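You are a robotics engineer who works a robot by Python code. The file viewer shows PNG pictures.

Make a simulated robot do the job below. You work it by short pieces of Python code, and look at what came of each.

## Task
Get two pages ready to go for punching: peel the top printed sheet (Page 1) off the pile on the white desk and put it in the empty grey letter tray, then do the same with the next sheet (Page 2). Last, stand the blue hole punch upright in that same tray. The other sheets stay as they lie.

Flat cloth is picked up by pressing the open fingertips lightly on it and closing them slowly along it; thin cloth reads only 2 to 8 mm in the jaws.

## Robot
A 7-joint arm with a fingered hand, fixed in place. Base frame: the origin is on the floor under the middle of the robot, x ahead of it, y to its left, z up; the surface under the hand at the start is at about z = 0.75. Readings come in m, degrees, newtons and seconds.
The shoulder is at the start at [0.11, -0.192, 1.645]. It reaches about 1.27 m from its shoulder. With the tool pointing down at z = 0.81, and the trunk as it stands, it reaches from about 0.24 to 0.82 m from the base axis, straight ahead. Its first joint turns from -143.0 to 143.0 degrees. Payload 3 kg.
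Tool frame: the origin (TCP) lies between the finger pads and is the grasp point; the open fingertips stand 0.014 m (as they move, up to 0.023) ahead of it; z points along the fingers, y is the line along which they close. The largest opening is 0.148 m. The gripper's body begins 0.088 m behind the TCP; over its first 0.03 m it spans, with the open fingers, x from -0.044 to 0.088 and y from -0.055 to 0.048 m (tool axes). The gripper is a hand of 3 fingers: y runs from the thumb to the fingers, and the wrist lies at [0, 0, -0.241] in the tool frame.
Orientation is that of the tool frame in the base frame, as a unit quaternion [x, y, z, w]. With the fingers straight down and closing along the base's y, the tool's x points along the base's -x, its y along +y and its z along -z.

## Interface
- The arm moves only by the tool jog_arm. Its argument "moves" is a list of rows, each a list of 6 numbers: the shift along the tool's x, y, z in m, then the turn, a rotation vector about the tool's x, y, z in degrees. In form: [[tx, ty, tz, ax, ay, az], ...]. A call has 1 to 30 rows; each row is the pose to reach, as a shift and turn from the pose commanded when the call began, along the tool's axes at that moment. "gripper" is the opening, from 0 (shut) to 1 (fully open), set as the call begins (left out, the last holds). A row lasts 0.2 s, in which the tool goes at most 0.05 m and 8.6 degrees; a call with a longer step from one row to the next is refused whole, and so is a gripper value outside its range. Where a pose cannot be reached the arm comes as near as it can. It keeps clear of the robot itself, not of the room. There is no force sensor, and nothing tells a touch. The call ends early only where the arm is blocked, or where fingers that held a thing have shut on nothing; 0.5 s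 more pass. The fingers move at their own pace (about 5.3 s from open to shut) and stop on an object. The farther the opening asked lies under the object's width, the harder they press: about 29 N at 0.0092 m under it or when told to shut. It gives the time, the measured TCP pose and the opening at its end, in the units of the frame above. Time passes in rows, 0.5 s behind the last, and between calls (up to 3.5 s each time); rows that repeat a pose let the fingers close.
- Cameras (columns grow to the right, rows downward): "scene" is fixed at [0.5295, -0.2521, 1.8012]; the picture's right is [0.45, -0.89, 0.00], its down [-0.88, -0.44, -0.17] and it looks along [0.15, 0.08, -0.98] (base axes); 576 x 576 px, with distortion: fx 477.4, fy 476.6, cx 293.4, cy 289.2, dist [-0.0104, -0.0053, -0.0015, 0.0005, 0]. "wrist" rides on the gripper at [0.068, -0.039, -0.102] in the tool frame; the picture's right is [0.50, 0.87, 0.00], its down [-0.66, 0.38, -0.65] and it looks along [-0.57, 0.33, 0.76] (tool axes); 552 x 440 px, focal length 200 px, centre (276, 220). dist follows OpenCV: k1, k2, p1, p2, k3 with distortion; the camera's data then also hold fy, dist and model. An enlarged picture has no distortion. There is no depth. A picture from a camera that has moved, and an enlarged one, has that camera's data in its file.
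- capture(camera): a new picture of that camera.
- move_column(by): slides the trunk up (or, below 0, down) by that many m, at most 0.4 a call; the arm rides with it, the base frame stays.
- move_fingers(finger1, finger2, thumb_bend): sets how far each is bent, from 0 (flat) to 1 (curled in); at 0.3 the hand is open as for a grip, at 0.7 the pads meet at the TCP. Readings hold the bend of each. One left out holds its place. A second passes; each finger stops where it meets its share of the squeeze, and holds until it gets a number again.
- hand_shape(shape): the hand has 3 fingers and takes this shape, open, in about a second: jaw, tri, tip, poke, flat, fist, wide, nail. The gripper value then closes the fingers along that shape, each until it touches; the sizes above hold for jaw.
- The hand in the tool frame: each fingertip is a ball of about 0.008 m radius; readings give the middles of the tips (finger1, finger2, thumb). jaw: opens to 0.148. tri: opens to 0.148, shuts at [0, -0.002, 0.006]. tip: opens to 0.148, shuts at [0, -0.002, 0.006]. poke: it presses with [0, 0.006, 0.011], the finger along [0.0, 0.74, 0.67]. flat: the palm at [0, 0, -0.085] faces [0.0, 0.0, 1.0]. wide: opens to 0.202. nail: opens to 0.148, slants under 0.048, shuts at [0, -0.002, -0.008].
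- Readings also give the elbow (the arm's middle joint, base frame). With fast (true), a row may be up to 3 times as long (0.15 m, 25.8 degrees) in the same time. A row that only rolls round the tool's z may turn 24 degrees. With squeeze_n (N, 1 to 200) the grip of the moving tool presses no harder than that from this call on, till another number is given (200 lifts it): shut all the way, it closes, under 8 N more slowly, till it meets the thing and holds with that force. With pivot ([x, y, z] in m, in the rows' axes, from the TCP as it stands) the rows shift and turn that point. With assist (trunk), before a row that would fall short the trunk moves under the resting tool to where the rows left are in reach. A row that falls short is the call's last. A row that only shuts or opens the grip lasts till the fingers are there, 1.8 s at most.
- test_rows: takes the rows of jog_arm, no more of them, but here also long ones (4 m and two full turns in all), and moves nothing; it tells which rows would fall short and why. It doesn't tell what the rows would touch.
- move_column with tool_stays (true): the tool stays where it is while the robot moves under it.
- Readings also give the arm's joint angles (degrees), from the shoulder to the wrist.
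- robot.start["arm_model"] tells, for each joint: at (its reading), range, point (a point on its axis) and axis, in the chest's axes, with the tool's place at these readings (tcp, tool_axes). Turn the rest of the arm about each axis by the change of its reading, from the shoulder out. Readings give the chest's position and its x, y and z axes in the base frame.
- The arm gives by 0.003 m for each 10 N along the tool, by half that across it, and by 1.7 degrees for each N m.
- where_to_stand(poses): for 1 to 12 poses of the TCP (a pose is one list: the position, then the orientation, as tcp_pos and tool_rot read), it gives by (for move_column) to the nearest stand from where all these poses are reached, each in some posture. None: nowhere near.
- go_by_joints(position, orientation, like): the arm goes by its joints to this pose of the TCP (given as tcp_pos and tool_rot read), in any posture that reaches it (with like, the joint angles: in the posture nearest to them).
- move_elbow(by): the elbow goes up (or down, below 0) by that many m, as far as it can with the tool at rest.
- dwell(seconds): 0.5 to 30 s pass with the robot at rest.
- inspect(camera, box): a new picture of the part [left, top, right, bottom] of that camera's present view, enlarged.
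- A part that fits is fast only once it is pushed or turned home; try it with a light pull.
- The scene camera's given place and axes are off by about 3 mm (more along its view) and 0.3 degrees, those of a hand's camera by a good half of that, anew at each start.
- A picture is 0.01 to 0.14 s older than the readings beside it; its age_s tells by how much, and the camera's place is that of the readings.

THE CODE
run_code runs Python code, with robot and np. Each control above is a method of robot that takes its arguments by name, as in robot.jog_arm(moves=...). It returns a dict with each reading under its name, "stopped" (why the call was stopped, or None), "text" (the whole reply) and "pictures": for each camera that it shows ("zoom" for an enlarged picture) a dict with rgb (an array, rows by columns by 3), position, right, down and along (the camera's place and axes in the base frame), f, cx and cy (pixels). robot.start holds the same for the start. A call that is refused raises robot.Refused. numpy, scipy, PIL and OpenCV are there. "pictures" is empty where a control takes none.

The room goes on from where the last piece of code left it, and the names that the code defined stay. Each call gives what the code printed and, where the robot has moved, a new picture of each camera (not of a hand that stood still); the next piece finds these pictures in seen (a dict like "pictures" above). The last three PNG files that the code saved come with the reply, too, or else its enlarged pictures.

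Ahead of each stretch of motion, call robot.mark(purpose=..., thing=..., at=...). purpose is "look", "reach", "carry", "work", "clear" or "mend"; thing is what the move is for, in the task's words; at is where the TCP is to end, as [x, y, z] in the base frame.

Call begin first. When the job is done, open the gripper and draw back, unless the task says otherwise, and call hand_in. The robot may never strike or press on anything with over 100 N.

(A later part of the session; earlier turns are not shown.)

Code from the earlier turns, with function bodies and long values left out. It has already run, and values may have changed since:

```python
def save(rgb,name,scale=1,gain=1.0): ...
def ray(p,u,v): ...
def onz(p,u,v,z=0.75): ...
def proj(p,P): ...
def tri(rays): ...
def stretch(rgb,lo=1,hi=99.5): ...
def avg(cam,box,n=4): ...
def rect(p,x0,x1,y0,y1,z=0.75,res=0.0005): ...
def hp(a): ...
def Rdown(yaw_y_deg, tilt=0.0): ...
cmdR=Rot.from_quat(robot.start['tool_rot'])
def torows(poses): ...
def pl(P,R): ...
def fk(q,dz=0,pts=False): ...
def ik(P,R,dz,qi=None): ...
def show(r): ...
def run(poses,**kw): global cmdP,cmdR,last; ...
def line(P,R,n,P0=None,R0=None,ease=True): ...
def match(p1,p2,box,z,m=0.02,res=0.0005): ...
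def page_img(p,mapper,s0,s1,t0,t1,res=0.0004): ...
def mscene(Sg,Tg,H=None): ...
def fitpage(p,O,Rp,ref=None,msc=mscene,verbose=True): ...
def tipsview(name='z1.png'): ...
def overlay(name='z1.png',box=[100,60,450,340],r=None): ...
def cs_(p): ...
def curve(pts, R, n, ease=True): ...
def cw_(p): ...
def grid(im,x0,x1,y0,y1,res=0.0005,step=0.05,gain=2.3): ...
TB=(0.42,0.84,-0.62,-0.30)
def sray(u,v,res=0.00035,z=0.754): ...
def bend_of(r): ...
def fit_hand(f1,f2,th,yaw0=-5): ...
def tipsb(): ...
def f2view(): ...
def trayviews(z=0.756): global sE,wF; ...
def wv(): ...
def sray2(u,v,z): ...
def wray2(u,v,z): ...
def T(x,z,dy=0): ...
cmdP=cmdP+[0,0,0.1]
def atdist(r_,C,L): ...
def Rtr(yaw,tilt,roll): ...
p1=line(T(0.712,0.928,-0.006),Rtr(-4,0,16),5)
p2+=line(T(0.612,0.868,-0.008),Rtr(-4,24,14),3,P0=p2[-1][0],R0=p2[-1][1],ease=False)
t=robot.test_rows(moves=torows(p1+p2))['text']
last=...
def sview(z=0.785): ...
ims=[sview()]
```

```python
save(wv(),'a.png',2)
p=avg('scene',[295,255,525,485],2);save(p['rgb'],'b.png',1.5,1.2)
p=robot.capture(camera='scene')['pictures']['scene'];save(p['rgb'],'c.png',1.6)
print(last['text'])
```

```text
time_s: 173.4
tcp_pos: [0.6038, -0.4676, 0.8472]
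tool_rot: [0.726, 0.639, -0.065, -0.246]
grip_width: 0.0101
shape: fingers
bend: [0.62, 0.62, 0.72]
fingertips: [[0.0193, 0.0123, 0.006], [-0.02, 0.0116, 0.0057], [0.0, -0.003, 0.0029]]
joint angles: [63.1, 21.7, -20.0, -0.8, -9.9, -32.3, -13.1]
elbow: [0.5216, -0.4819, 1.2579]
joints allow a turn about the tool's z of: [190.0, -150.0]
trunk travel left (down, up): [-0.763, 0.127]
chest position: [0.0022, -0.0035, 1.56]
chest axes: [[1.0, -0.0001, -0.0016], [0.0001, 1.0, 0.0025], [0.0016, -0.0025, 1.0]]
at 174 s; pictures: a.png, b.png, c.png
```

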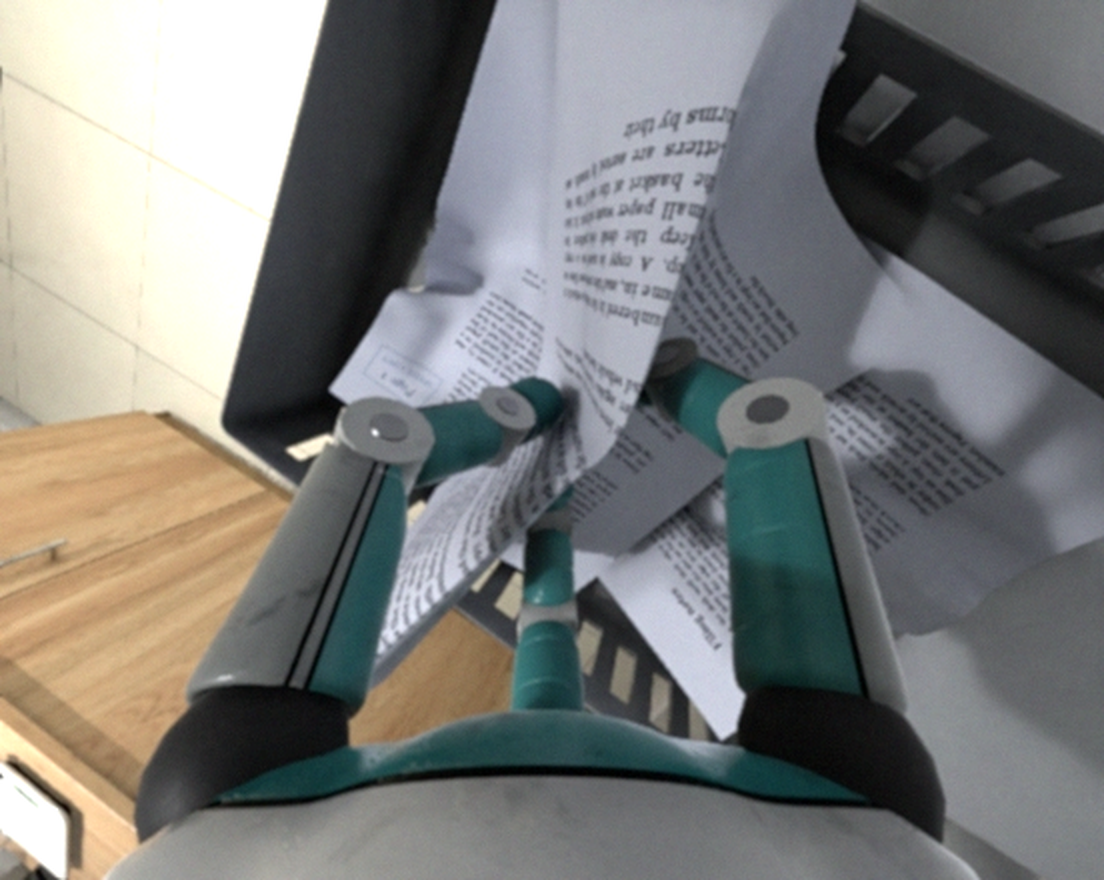

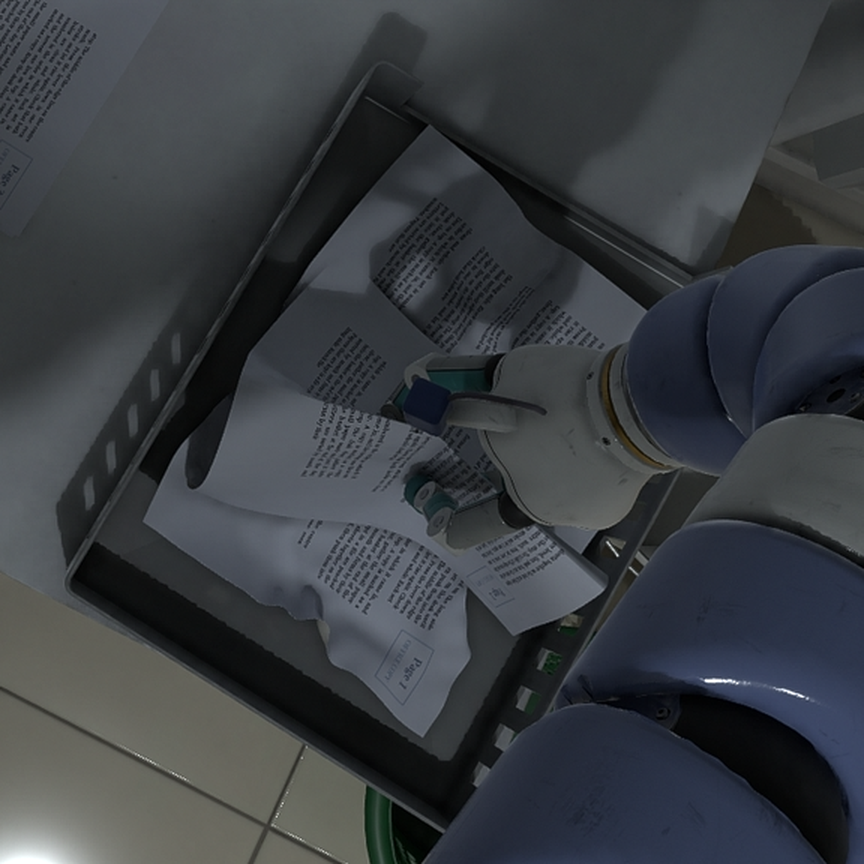

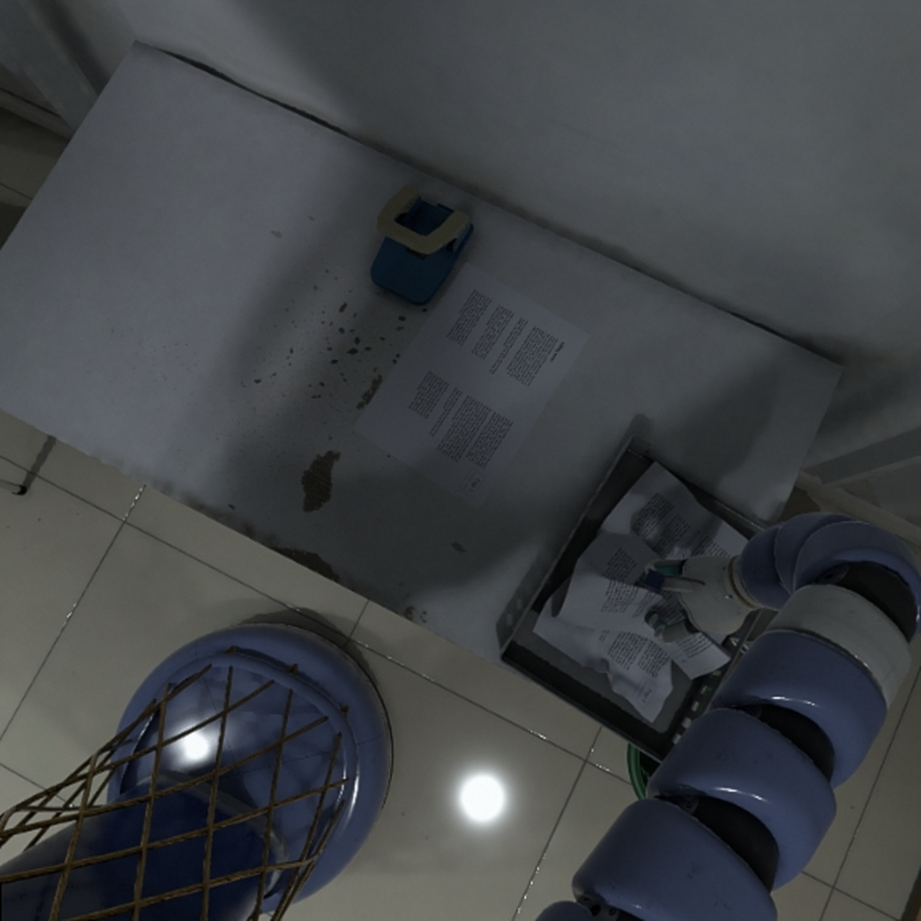

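```python
p=avg('scene',[325,320,421,416],6);save(p['rgb'],'b.png',1.6,1.8)
p=avg('scene',[385,350,481,446],6);save(p['rgb'],'c.png',1.6,1.8)
p=avg('wrist',[150,0,450,240],4);save(p['rgb'],'a.png',1.8,2.5)
```

```text
at 174 s; pictures: b.png, c.png, a.png
```

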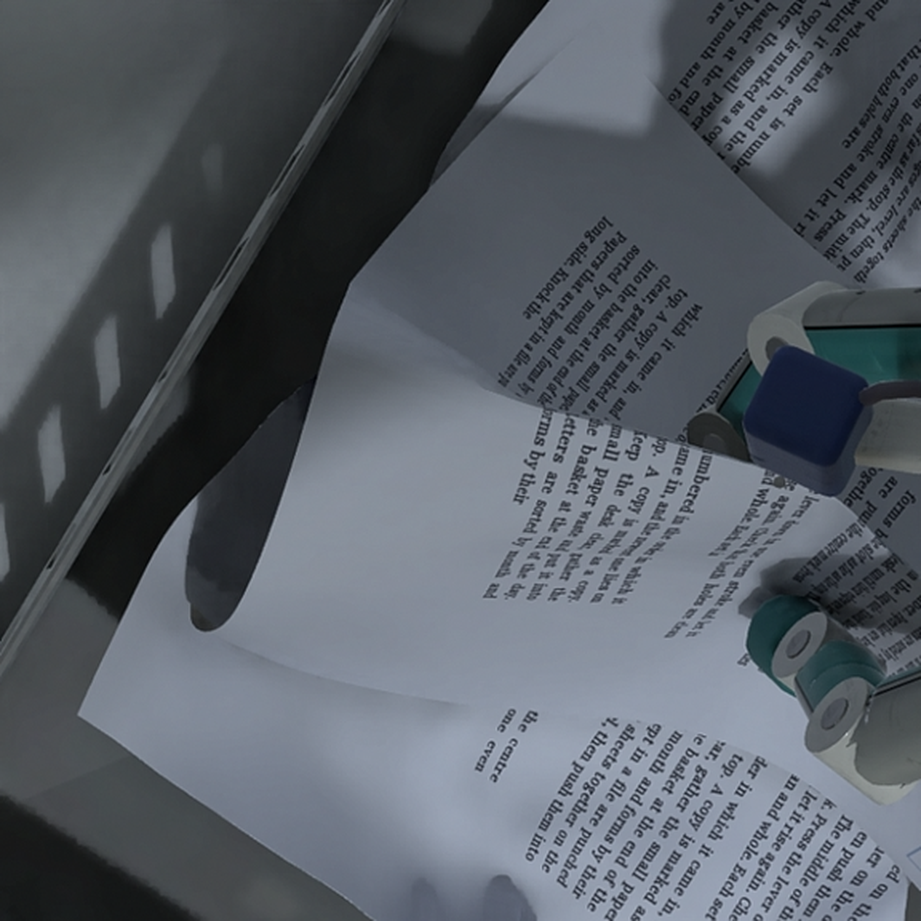

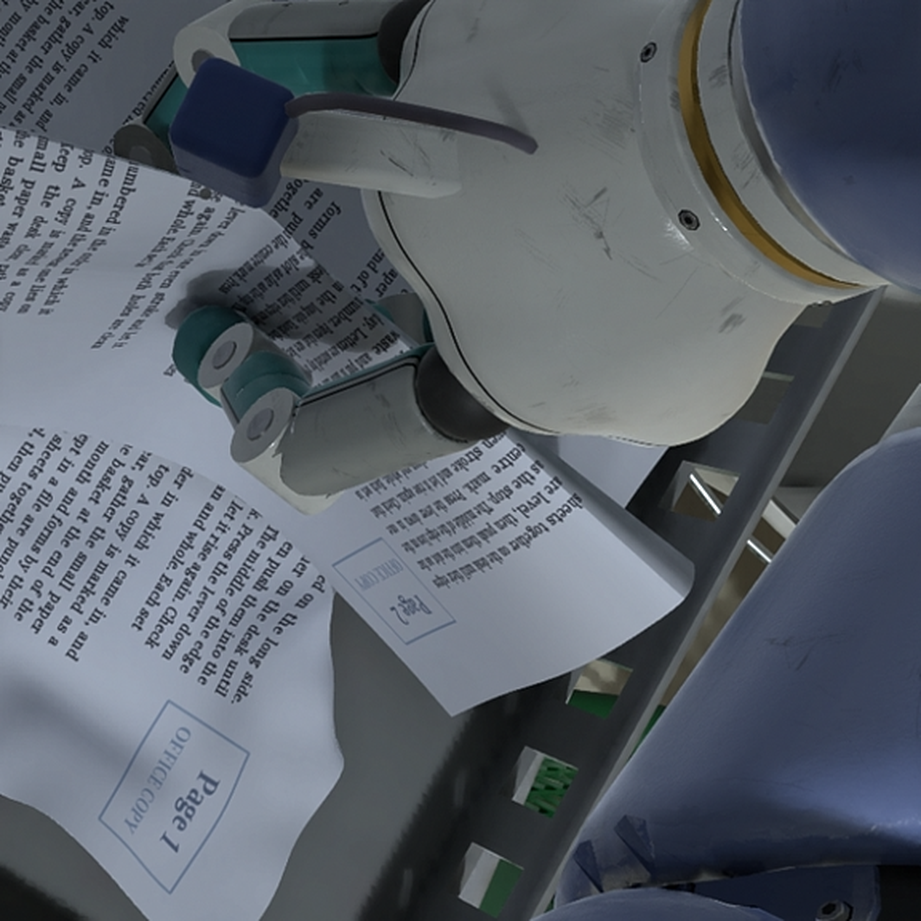

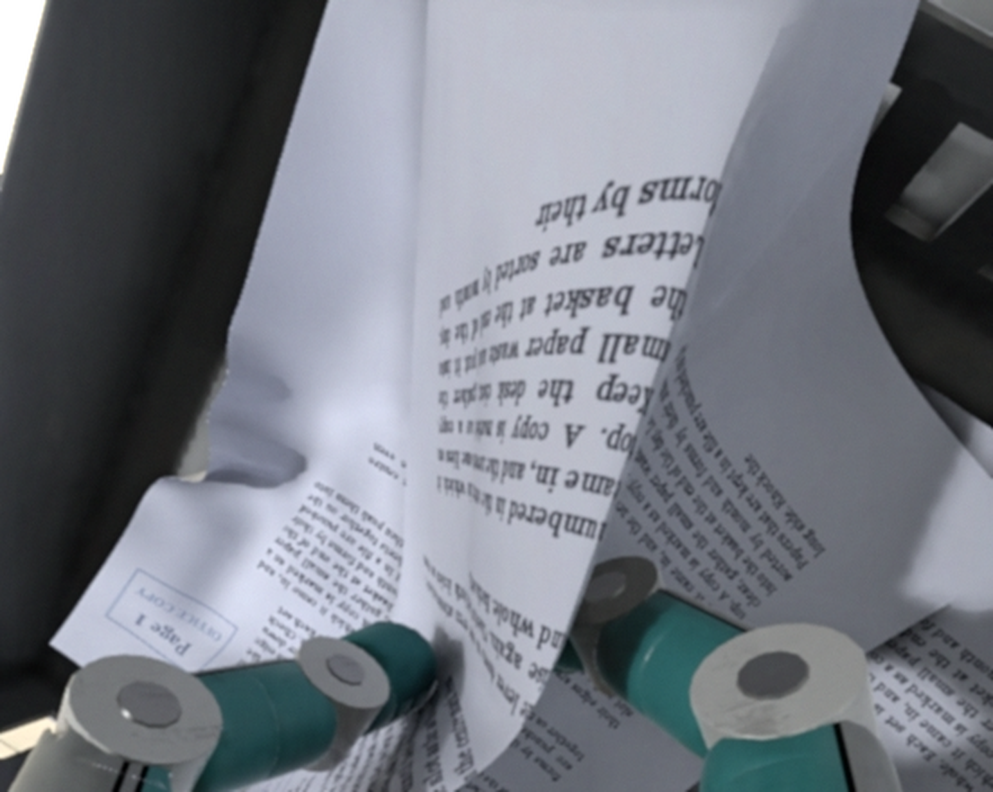

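```python
sb=avg('scene',[325,320,421,416],1);sc_=avg('scene',[385,350,481,446],1);wa=avg('wrist',[150,0,450,240],1)
wb=avg('wrist',[160,180,400,372],4);save(wb['rgb'],'a.png',1.8,2.8)
```

```text
at 174 s; pictures: a.png
```

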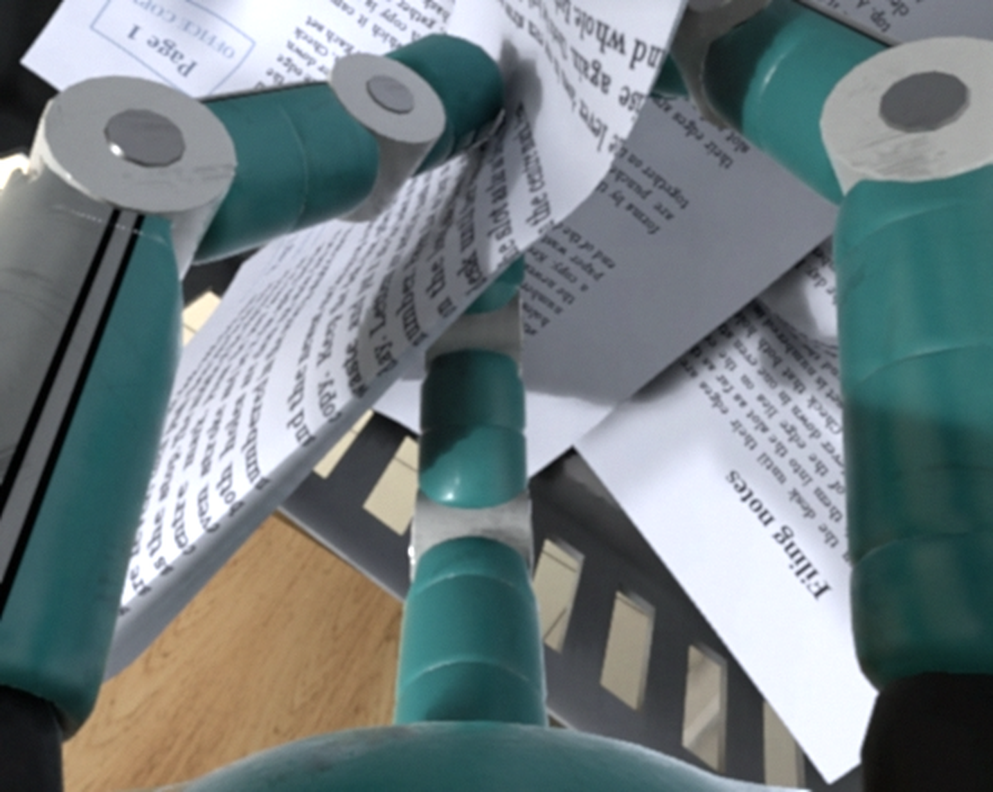

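```python
def t2(s,uv,w,uv2,ks=1.6,kw=1.8):
    P,e=tri([ray(cs_(s),uv[0]/ks,uv[1]/ks),ray(cw_(w),uv2[0]/kw,uv2[1]/kw)]);return P.round(3),np.round(e,4)
print('their',t2(sb,(517,503),wa,(540,213)))
print('long',t2(sb,(607,220),wa,(820,550)))
print('which',t2(sb,(700,305),wa,(722,650)))
print('month and',t2(sb,(487,598),wa,(443,295)))
print('forms (crest)',t2(sb,(543,408),wa,(718,195)))
print('cam',wa['position'])
for uv in [(835,230),(700,345),(575,443),(530,475),(418,432),(372,410)]:
    print(uv,[onz(cw_(wb),uv[0]/1.8,uv[1]/1.8,z).round(3)[:2] for z in (0.755,0.77,0.785)])
for uv in [(452,716),(690,590),(335,590),(200,455),(665,450),(625,505)]:
    print(uv,[onz(cs_(sc_),uv[0]/1.6,uv[1]/1.6,z).round(3)[:2] for z in (0.76,0.80,0.85,0.90)])
```

```text
their (array([ 0.595, -0.4  ,  0.871]), array([0.0012, 0.0012]))
long (array([ 0.668, -0.408,  0.774]), array([0.0008, 0.0008]))
which (array([ 0.665, -0.44 ,  0.751]), array([0.003, 0.003]))
month and (array([ 0.577, -0.407,  0.841]), array([0.0013, 0.0013]))
forms (crest) (array([ 0.614, -0.395,  0.881]), array([0.0014, 0.0014]))
cam [ 0.6227 -0.4285  0.9676]
(835, 230) [array([ 0.683, -0.478]), array([ 0.679, -0.474]), array([ 0.675, -0.471])]
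(700, 345) [array([ 0.672, -0.523]), array([ 0.669, -0.516]), array([ 0.665, -0.509])]
(575, 443) [array([ 0.659, -0.57 ]), array([ 0.657, -0.56 ]), array([ 0.654, -0.55 ])]
(530, 475) [array([ 0.653, -0.588]), array([ 0.651, -0.577]), array([ 0.649, -0.565])]
(418, 432) [array([ 0.618, -0.596]), array([ 0.618, -0.584]), array([ 0.619, -0.572])]
(372, 410) [array([ 0.602, -0.598]), array([ 0.604, -0.586]), array([ 0.605, -0.574])]
(452, 716) [array([ 0.554, -0.564]), array([ 0.553, -0.552]), array([ 0.551, -0.537]), array([ 0.55 , -0.523])]
(690, 590) [array([ 0.603, -0.601]), array([ 0.599, -0.587]), array([ 0.595, -0.571]), array([ 0.591, -0.554])]
(335, 590) [array([ 0.567, -0.53 ]), array([ 0.565, -0.52 ]), array([ 0.563, -0.506]), array([ 0.561, -0.493])]
(200, 455) [array([ 0.58 , -0.491]), array([ 0.578, -0.482]), array([ 0.575, -0.471]), array([ 0.572, -0.459])]
(665, 450) [array([ 0.628, -0.584]), array([ 0.624, -0.571]), array([ 0.619, -0.555]), array([ 0.613, -0.539])]
(625, 505) [array([ 0.613, -0.58 ]), array([ 0.609, -0.568]), array([ 0.605, -0.552]), array([ 0.6  , -0.536])]
at 174 s; pictures: none, as the robot has not moved
```

```python
qi=np.array(last['joint angles'])
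for P,R in [(T(0.634,0.828,-0.003),Rtr(-4,14,14)),(T(0.634,0.828,-0.003),Rtr(-4,8,14)),(T(0.64,0.80,0),Rtr(-4,0,10)),(T(0.64,0.79,0),Rtr(-4,0,5))]:
    q,e=ik(P,R,0,qi);print(q.round(1),round(e,2))
```

```text
[ 41.7  18.4  -4.9   3.6   0.1 -29.7 -27. ] 0.0
[ 43.7  19.7  -5.2   0.4   2.9 -25.1 -30.3] 0.0
[ 44.9  19.5  -5.9  -1.4   2.8 -19.6 -32.1] 0.0
[ 41.   19.4  -5.1  -1.8  -1.2 -18.  -27.5] 0.0
at 174 s; pictures: none, as the robot has not moved
```

```python
P=T(0.632,0.828,-0.003)
robot.mark(purpose='carry',thing='Page 2',at=P.tolist())
run(curve([T(0.622,0.842,-0.005),P],Rtr(-4,12,14),7))
trayviews(0.77)
p=avg('scene',[325,300,475,450],3);save(p['rgb'],'b.png',1.6,1.7)
save(wv(),'a.png',1.8)
```

```text
t 175.8 tcp [0.6304, -0.4648, 0.8271] err mm [-1.6  1.7 -0.9] rot err [ 0.3  -0.06 -0.18] grip 0.0101 bend [0.62, 0.62, 0.72] stopped None
   tips [[0.0197, 0.0113, 0.0059], [-0.02, 0.0116, 0.0057], [0.0, -0.003, 0.0029]] q [74.7, 23.4, -26.4, -5.1, -6.4, -24.4, -13.4] trunk [-0.763, 0.127]
at 176 s; pictures: scene, wrist, z3.png, b.png, a.png
```

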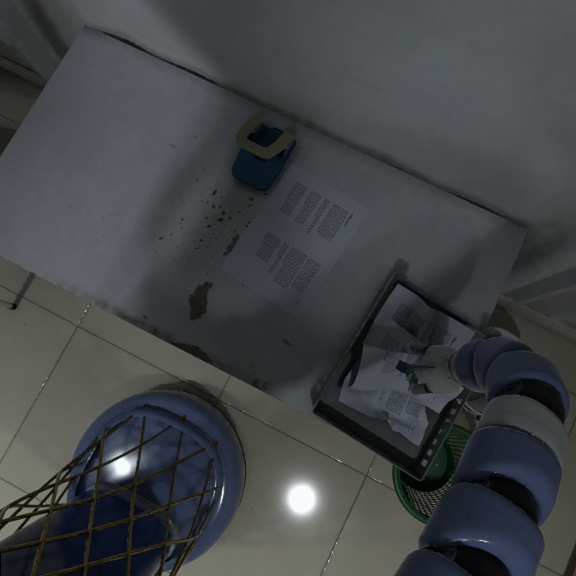

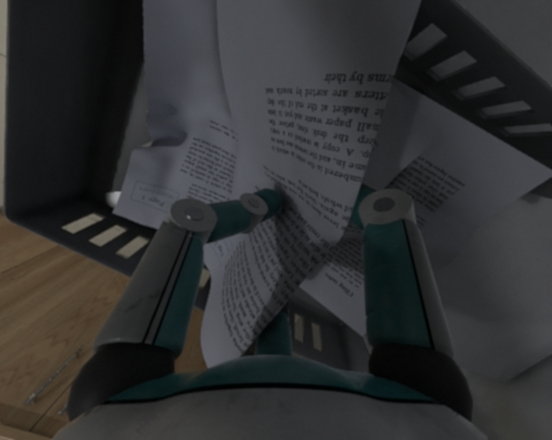

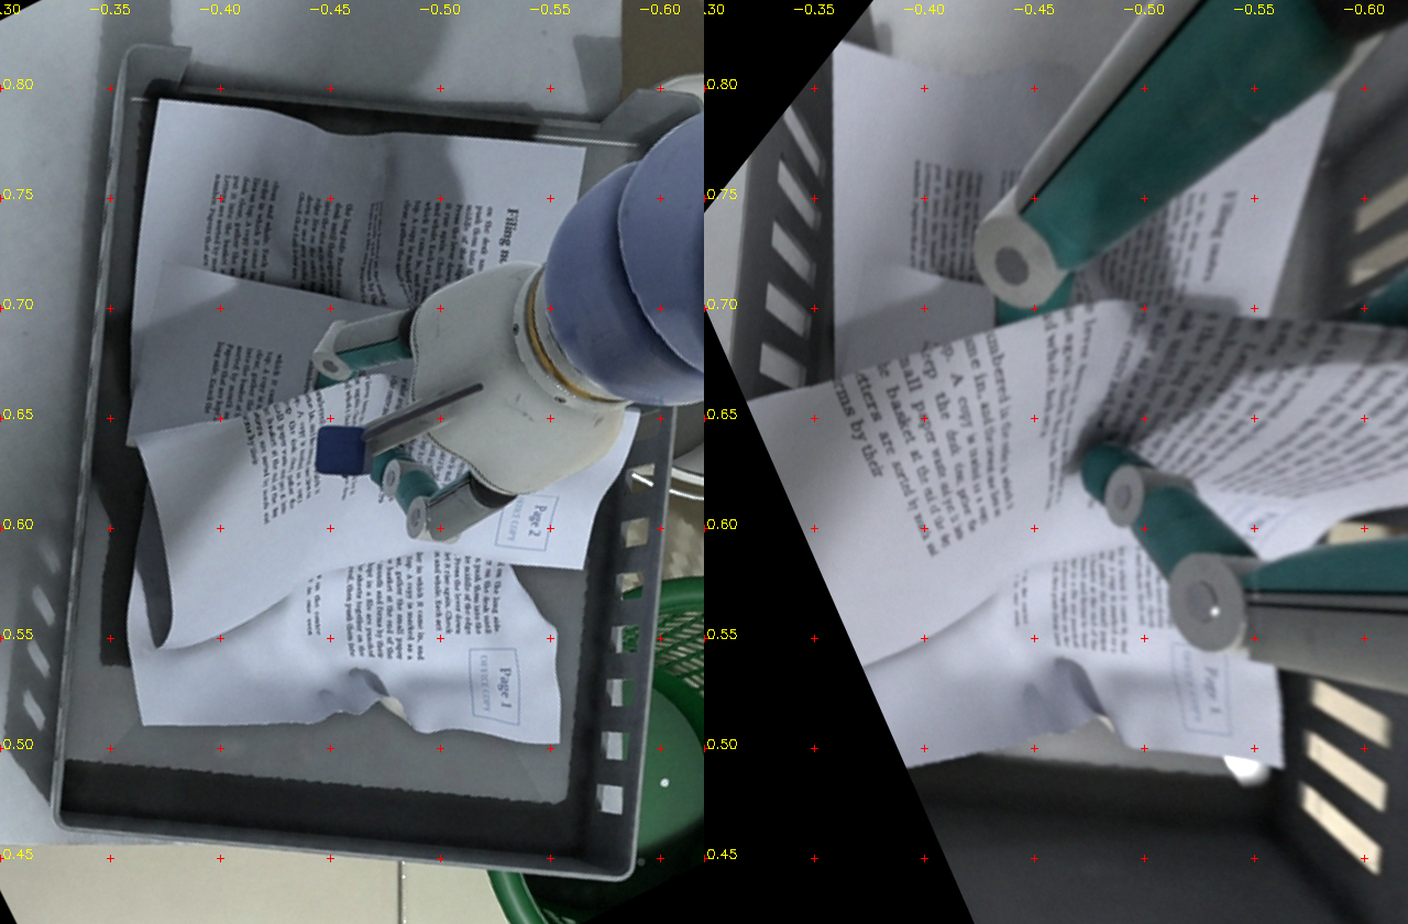

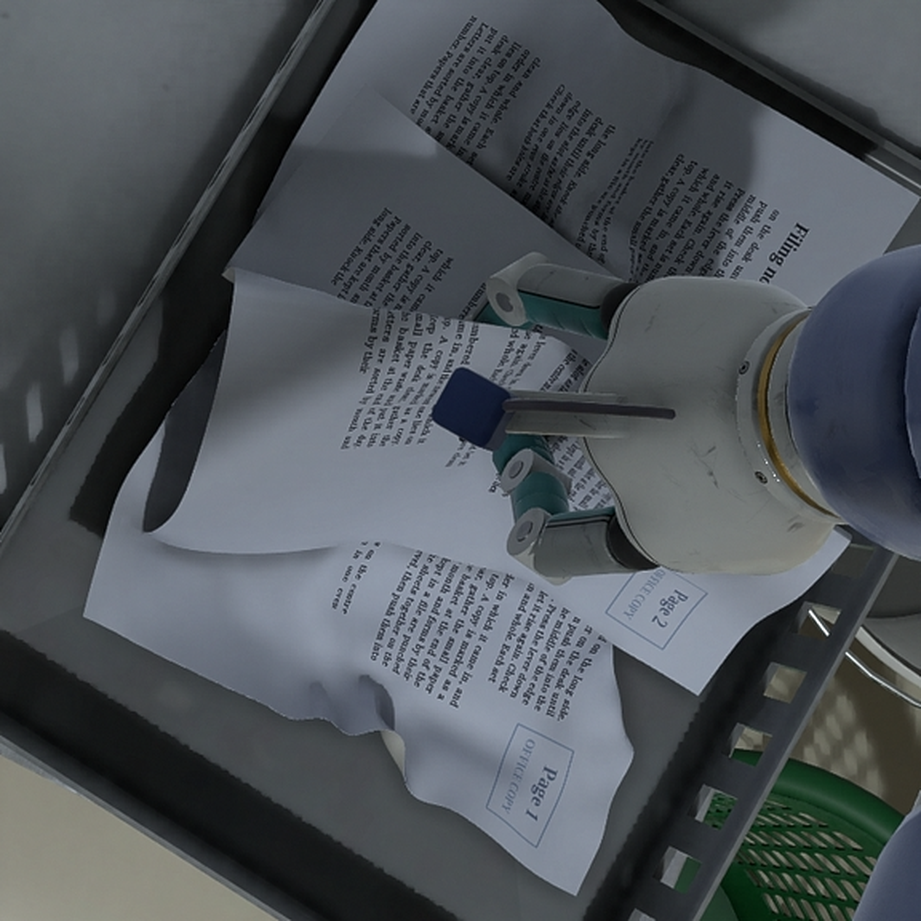

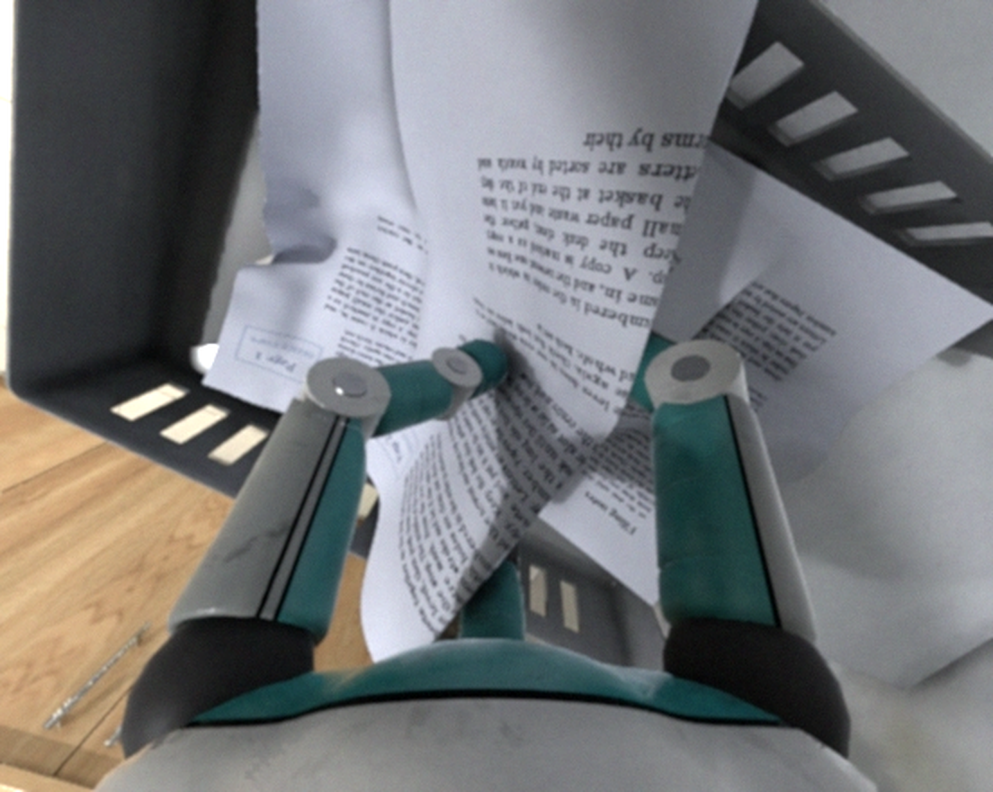

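```python
P=T(0.612,0.803,-0.001)
robot.mark(purpose='carry',thing='Page 2',at=P.tolist())
run(curve([T(0.630,0.810,-0.002),P],Rtr(-4,4,14),7))
trayviews(0.77)
p=avg('scene',[325,300,475,450],3);save(p['rgb'],'b.png',1.6,1.7)
save(wv(),'a.png',1.8)
```

```text
t 177.9 tcp [0.611, -0.4619, 0.8033] err mm [-1.   0.9  0.3] rot err [ 0.25 -0.16 -0.04] grip 0.0101 bend [0.62, 0.62, 0.72] stopped None
   tips [[0.0197, 0.0113, 0.0059], [-0.02, 0.0116, 0.0057], [0.0, -0.003, 0.0029]] q [83.0, 24.7, -30.4, -9.1, -2.5, -18.0, -16.1] trunk [-0.763, 0.127]
at 178 s; pictures: scene, wrist, z3.png, b.png, a.png
```

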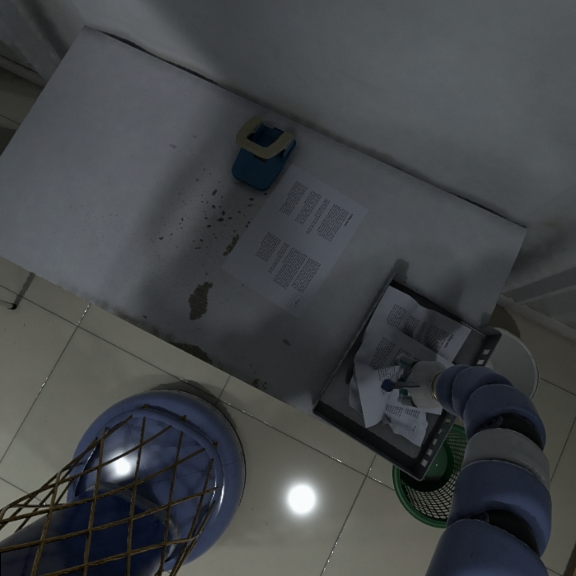

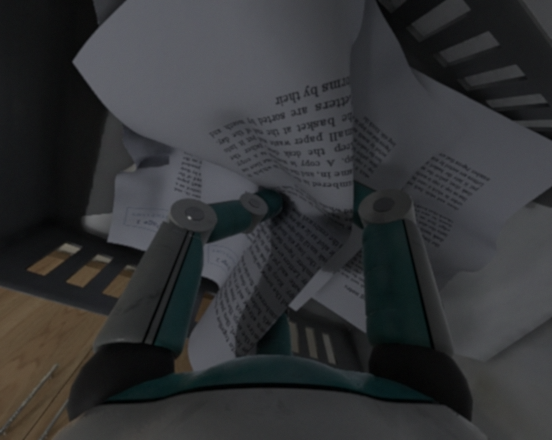

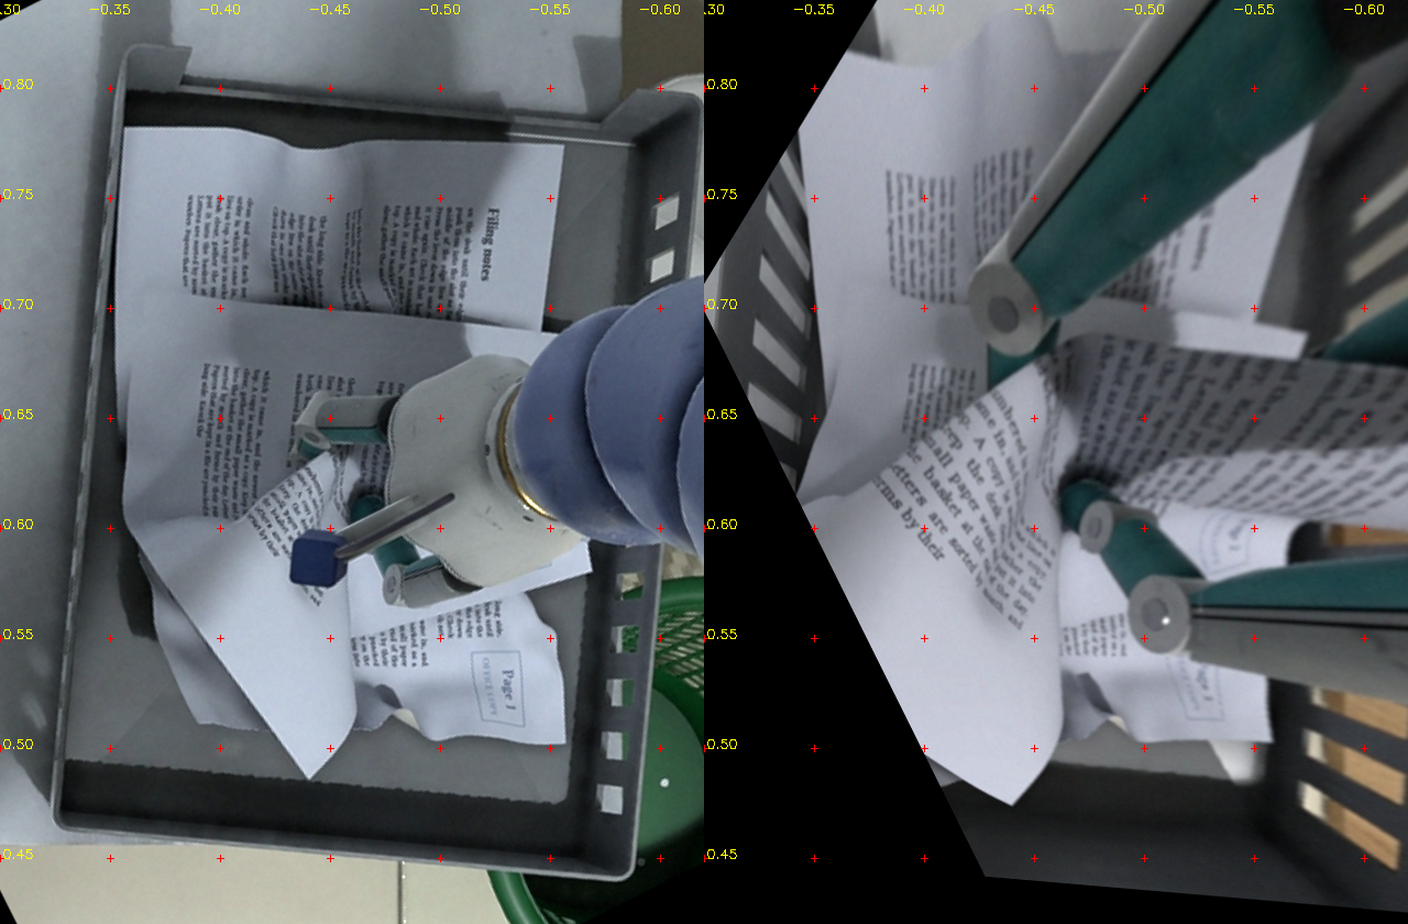

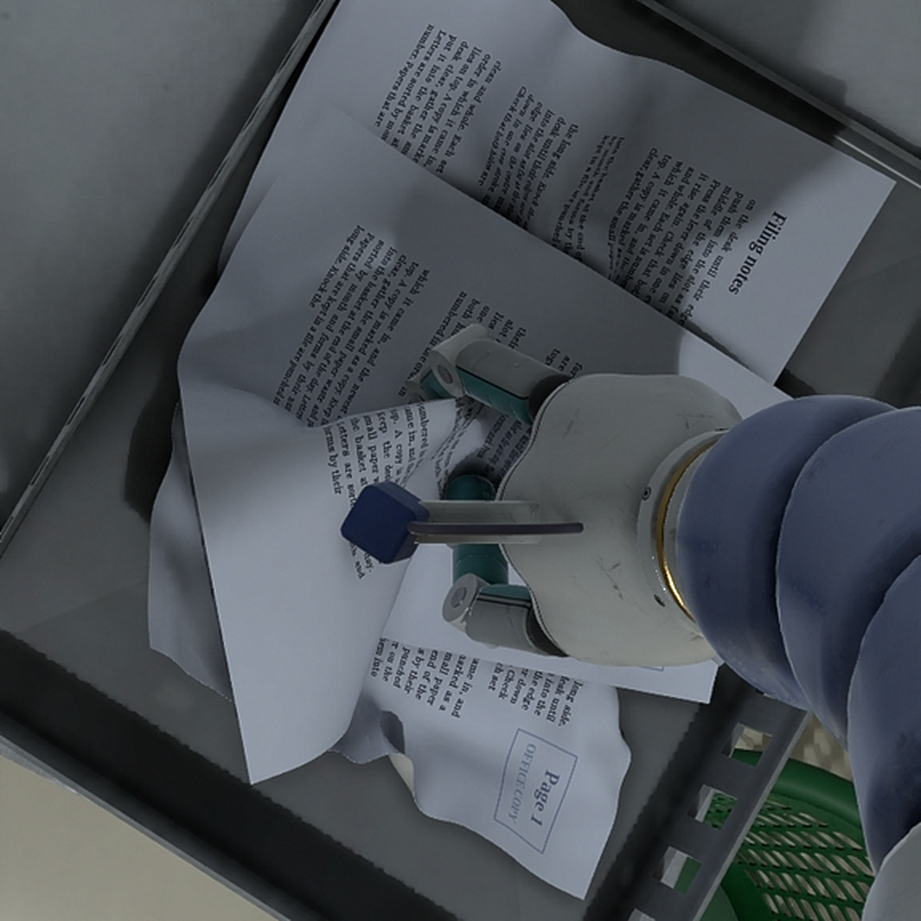

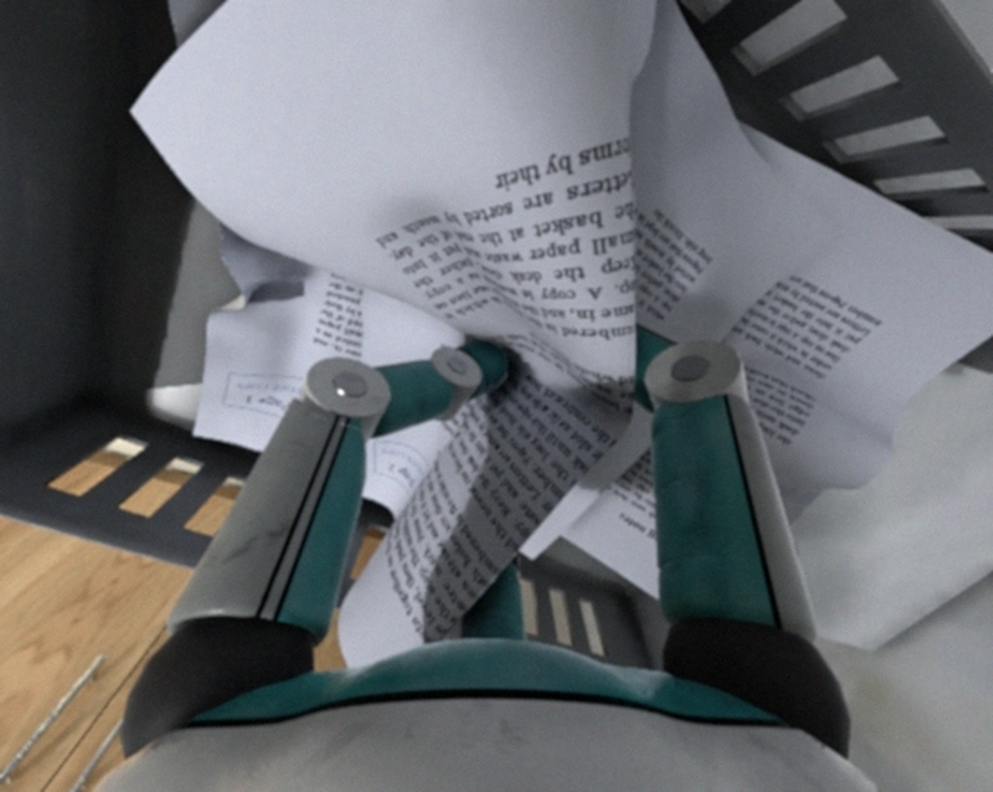

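```python
robot.mark(purpose='clear',thing='Page 2',at=cmdP.tolist())
last=robot.move_fingers(finger1=0.42,finger2=0.42,thumb_bend=0.36);show(last)
last=robot.dwell(seconds=1.0);show(last)
trayviews(0.77)
p=avg('scene',[325,300,475,450],3);save(p['rgb'],'b.png',1.6,1.7)
save(wv(),'a.png',1.8)
```

```text
t 179.4 tcp [0.6109, -0.4617, 0.803] err mm [-1.1  1.1  0. ] rot err [ 0.25 -0.16 -0.04] grip 0.0797 bend [0.44, 0.44, 0.55] stopped None
   tips [[0.0471, 0.0275, 0.0066], [-0.0478, 0.0288, 0.0068], [0.0003, -0.0539, 0.0101]] q [83.1, 24.7, -30.4, -9.2, -2.5, -18.0, -16.1] trunk [-0.763, 0.127]
t 180.7 tcp [0.6109, -0.4617, 0.8029] err mm [-1.1  1.1 -0.1] rot err [ 0.25 -0.16 -0.04] grip 0.0993 bend [0.42, 0.42, 0.37] stopped None
   tips [[0.0529, 0.0303, 0.0062], [-0.0514, 0.0294, 0.0061], [0.0005, -0.0717, 0.0061]] q [83.1, 24.7, -30.4, -9.2, -2.5, -18.0, -16.1] trunk [-0.763, 0.127]
at 181 s; pictures: scene, wrist, z3.png, b.png, a.png
```

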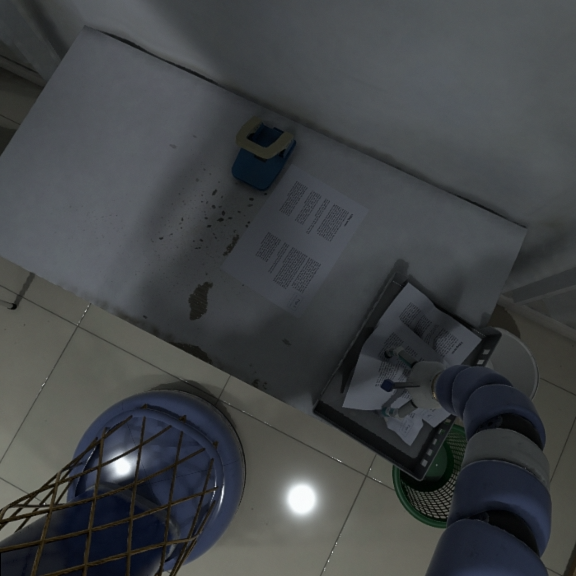

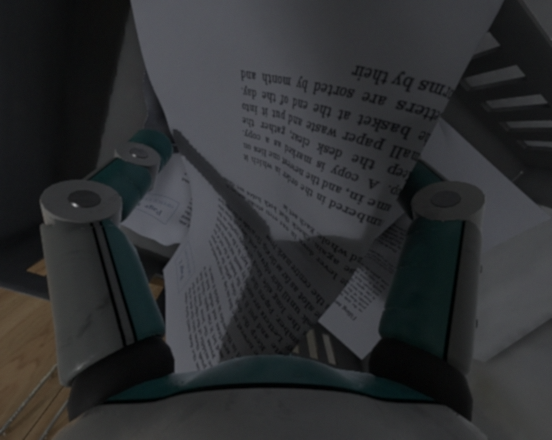

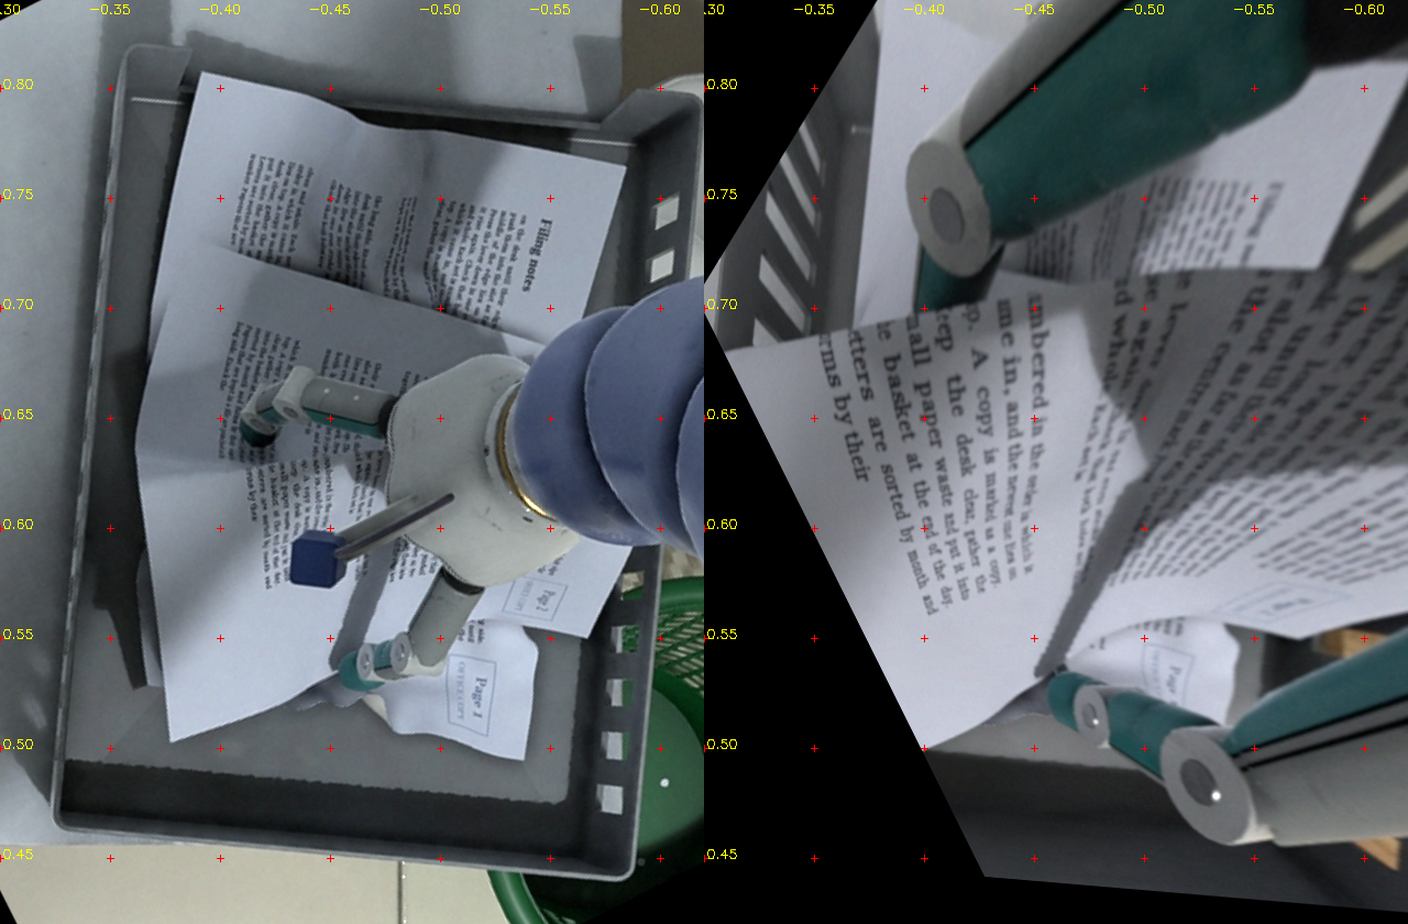

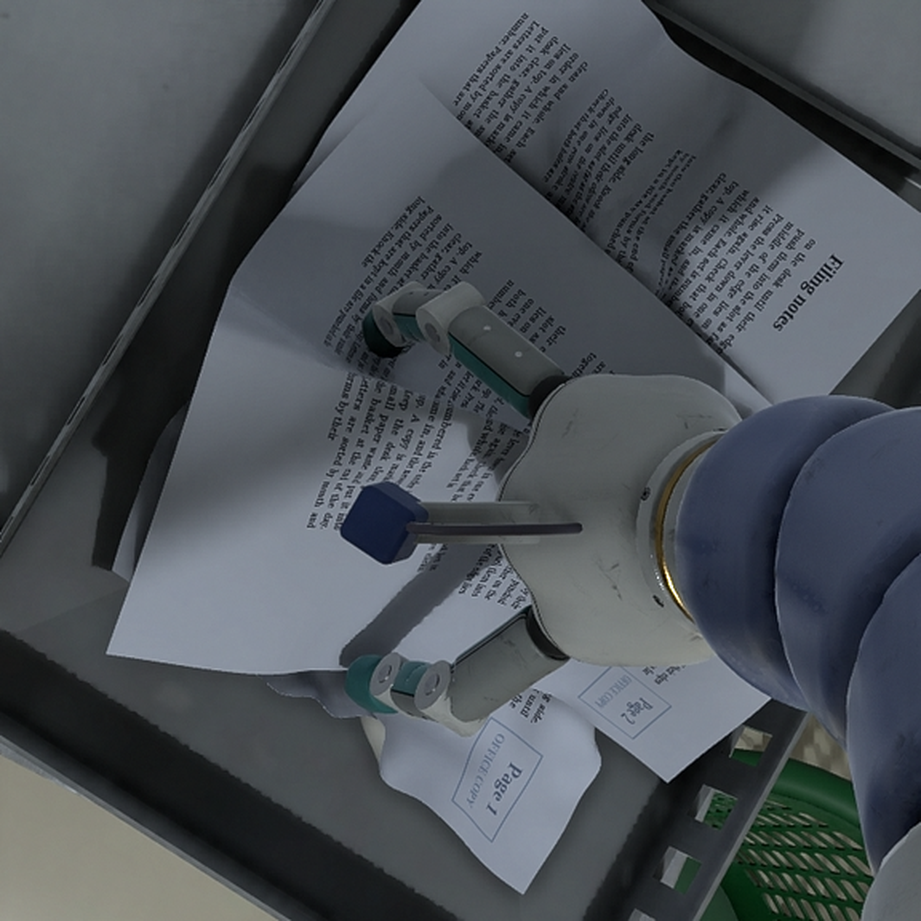

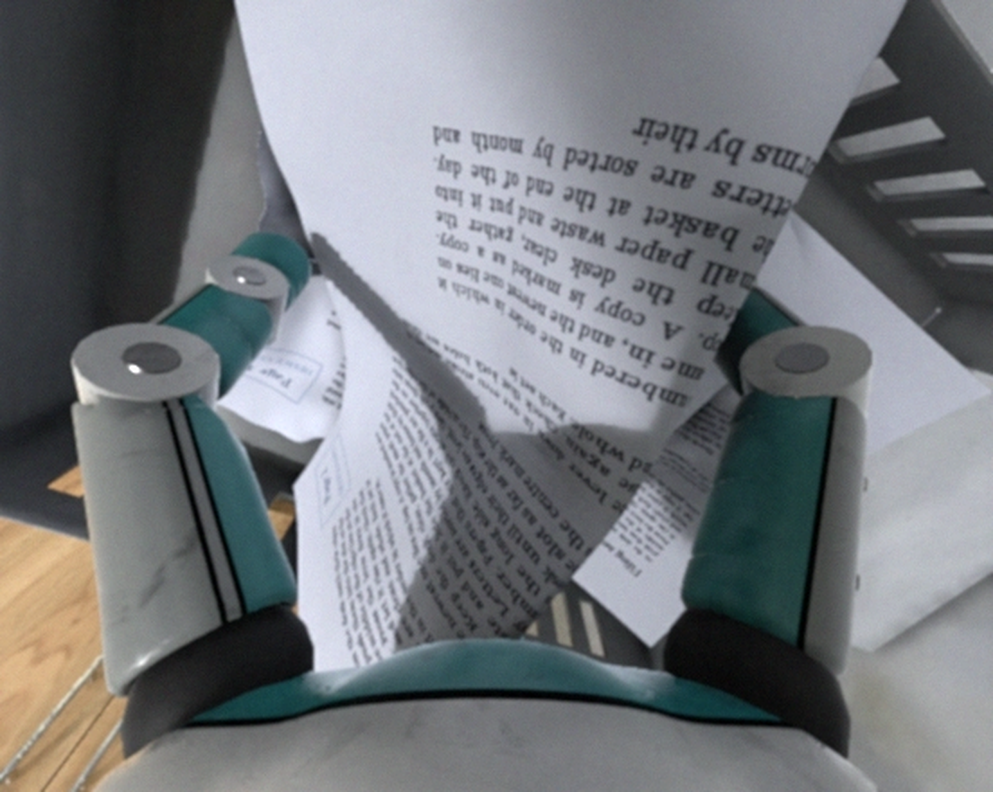

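```python
P=T(0.595,0.895,0.0)
robot.mark(purpose='clear',thing='Page 2',at=P.tolist())
run(curve([T(0.600,0.812),T(0.597,0.85),P],Rtr(-4,4,14),8))
trayviews(0.77)
sb=avg('scene',[325,300,475,450],3);save(sb['rgb'],'b.png',1.6,1.7)
wa=avg('wrist',[0,0,552,440],2);save(wa['rgb'],'a.png',1.8,2.5)
```

```text
t 183.0 tcp [0.5921, -0.4598, 0.8939] err mm [-2.9  0.5 -1.1] rot err [-0.07  0.01 -0.09] grip 0.0993 bend [0.42, 0.42, 0.37] stopped None
   tips [[0.0529, 0.0303, 0.0062], [-0.0525, 0.0294, 0.0062], [0.0005, -0.0717, 0.0061]] q [76.7, 35.1, -36.7, -16.3, 44.5, -14.3, -36.7] trunk [-0.763, 0.127]
at 183 s; pictures: scene, wrist, z3.png, b.png, a.png
```

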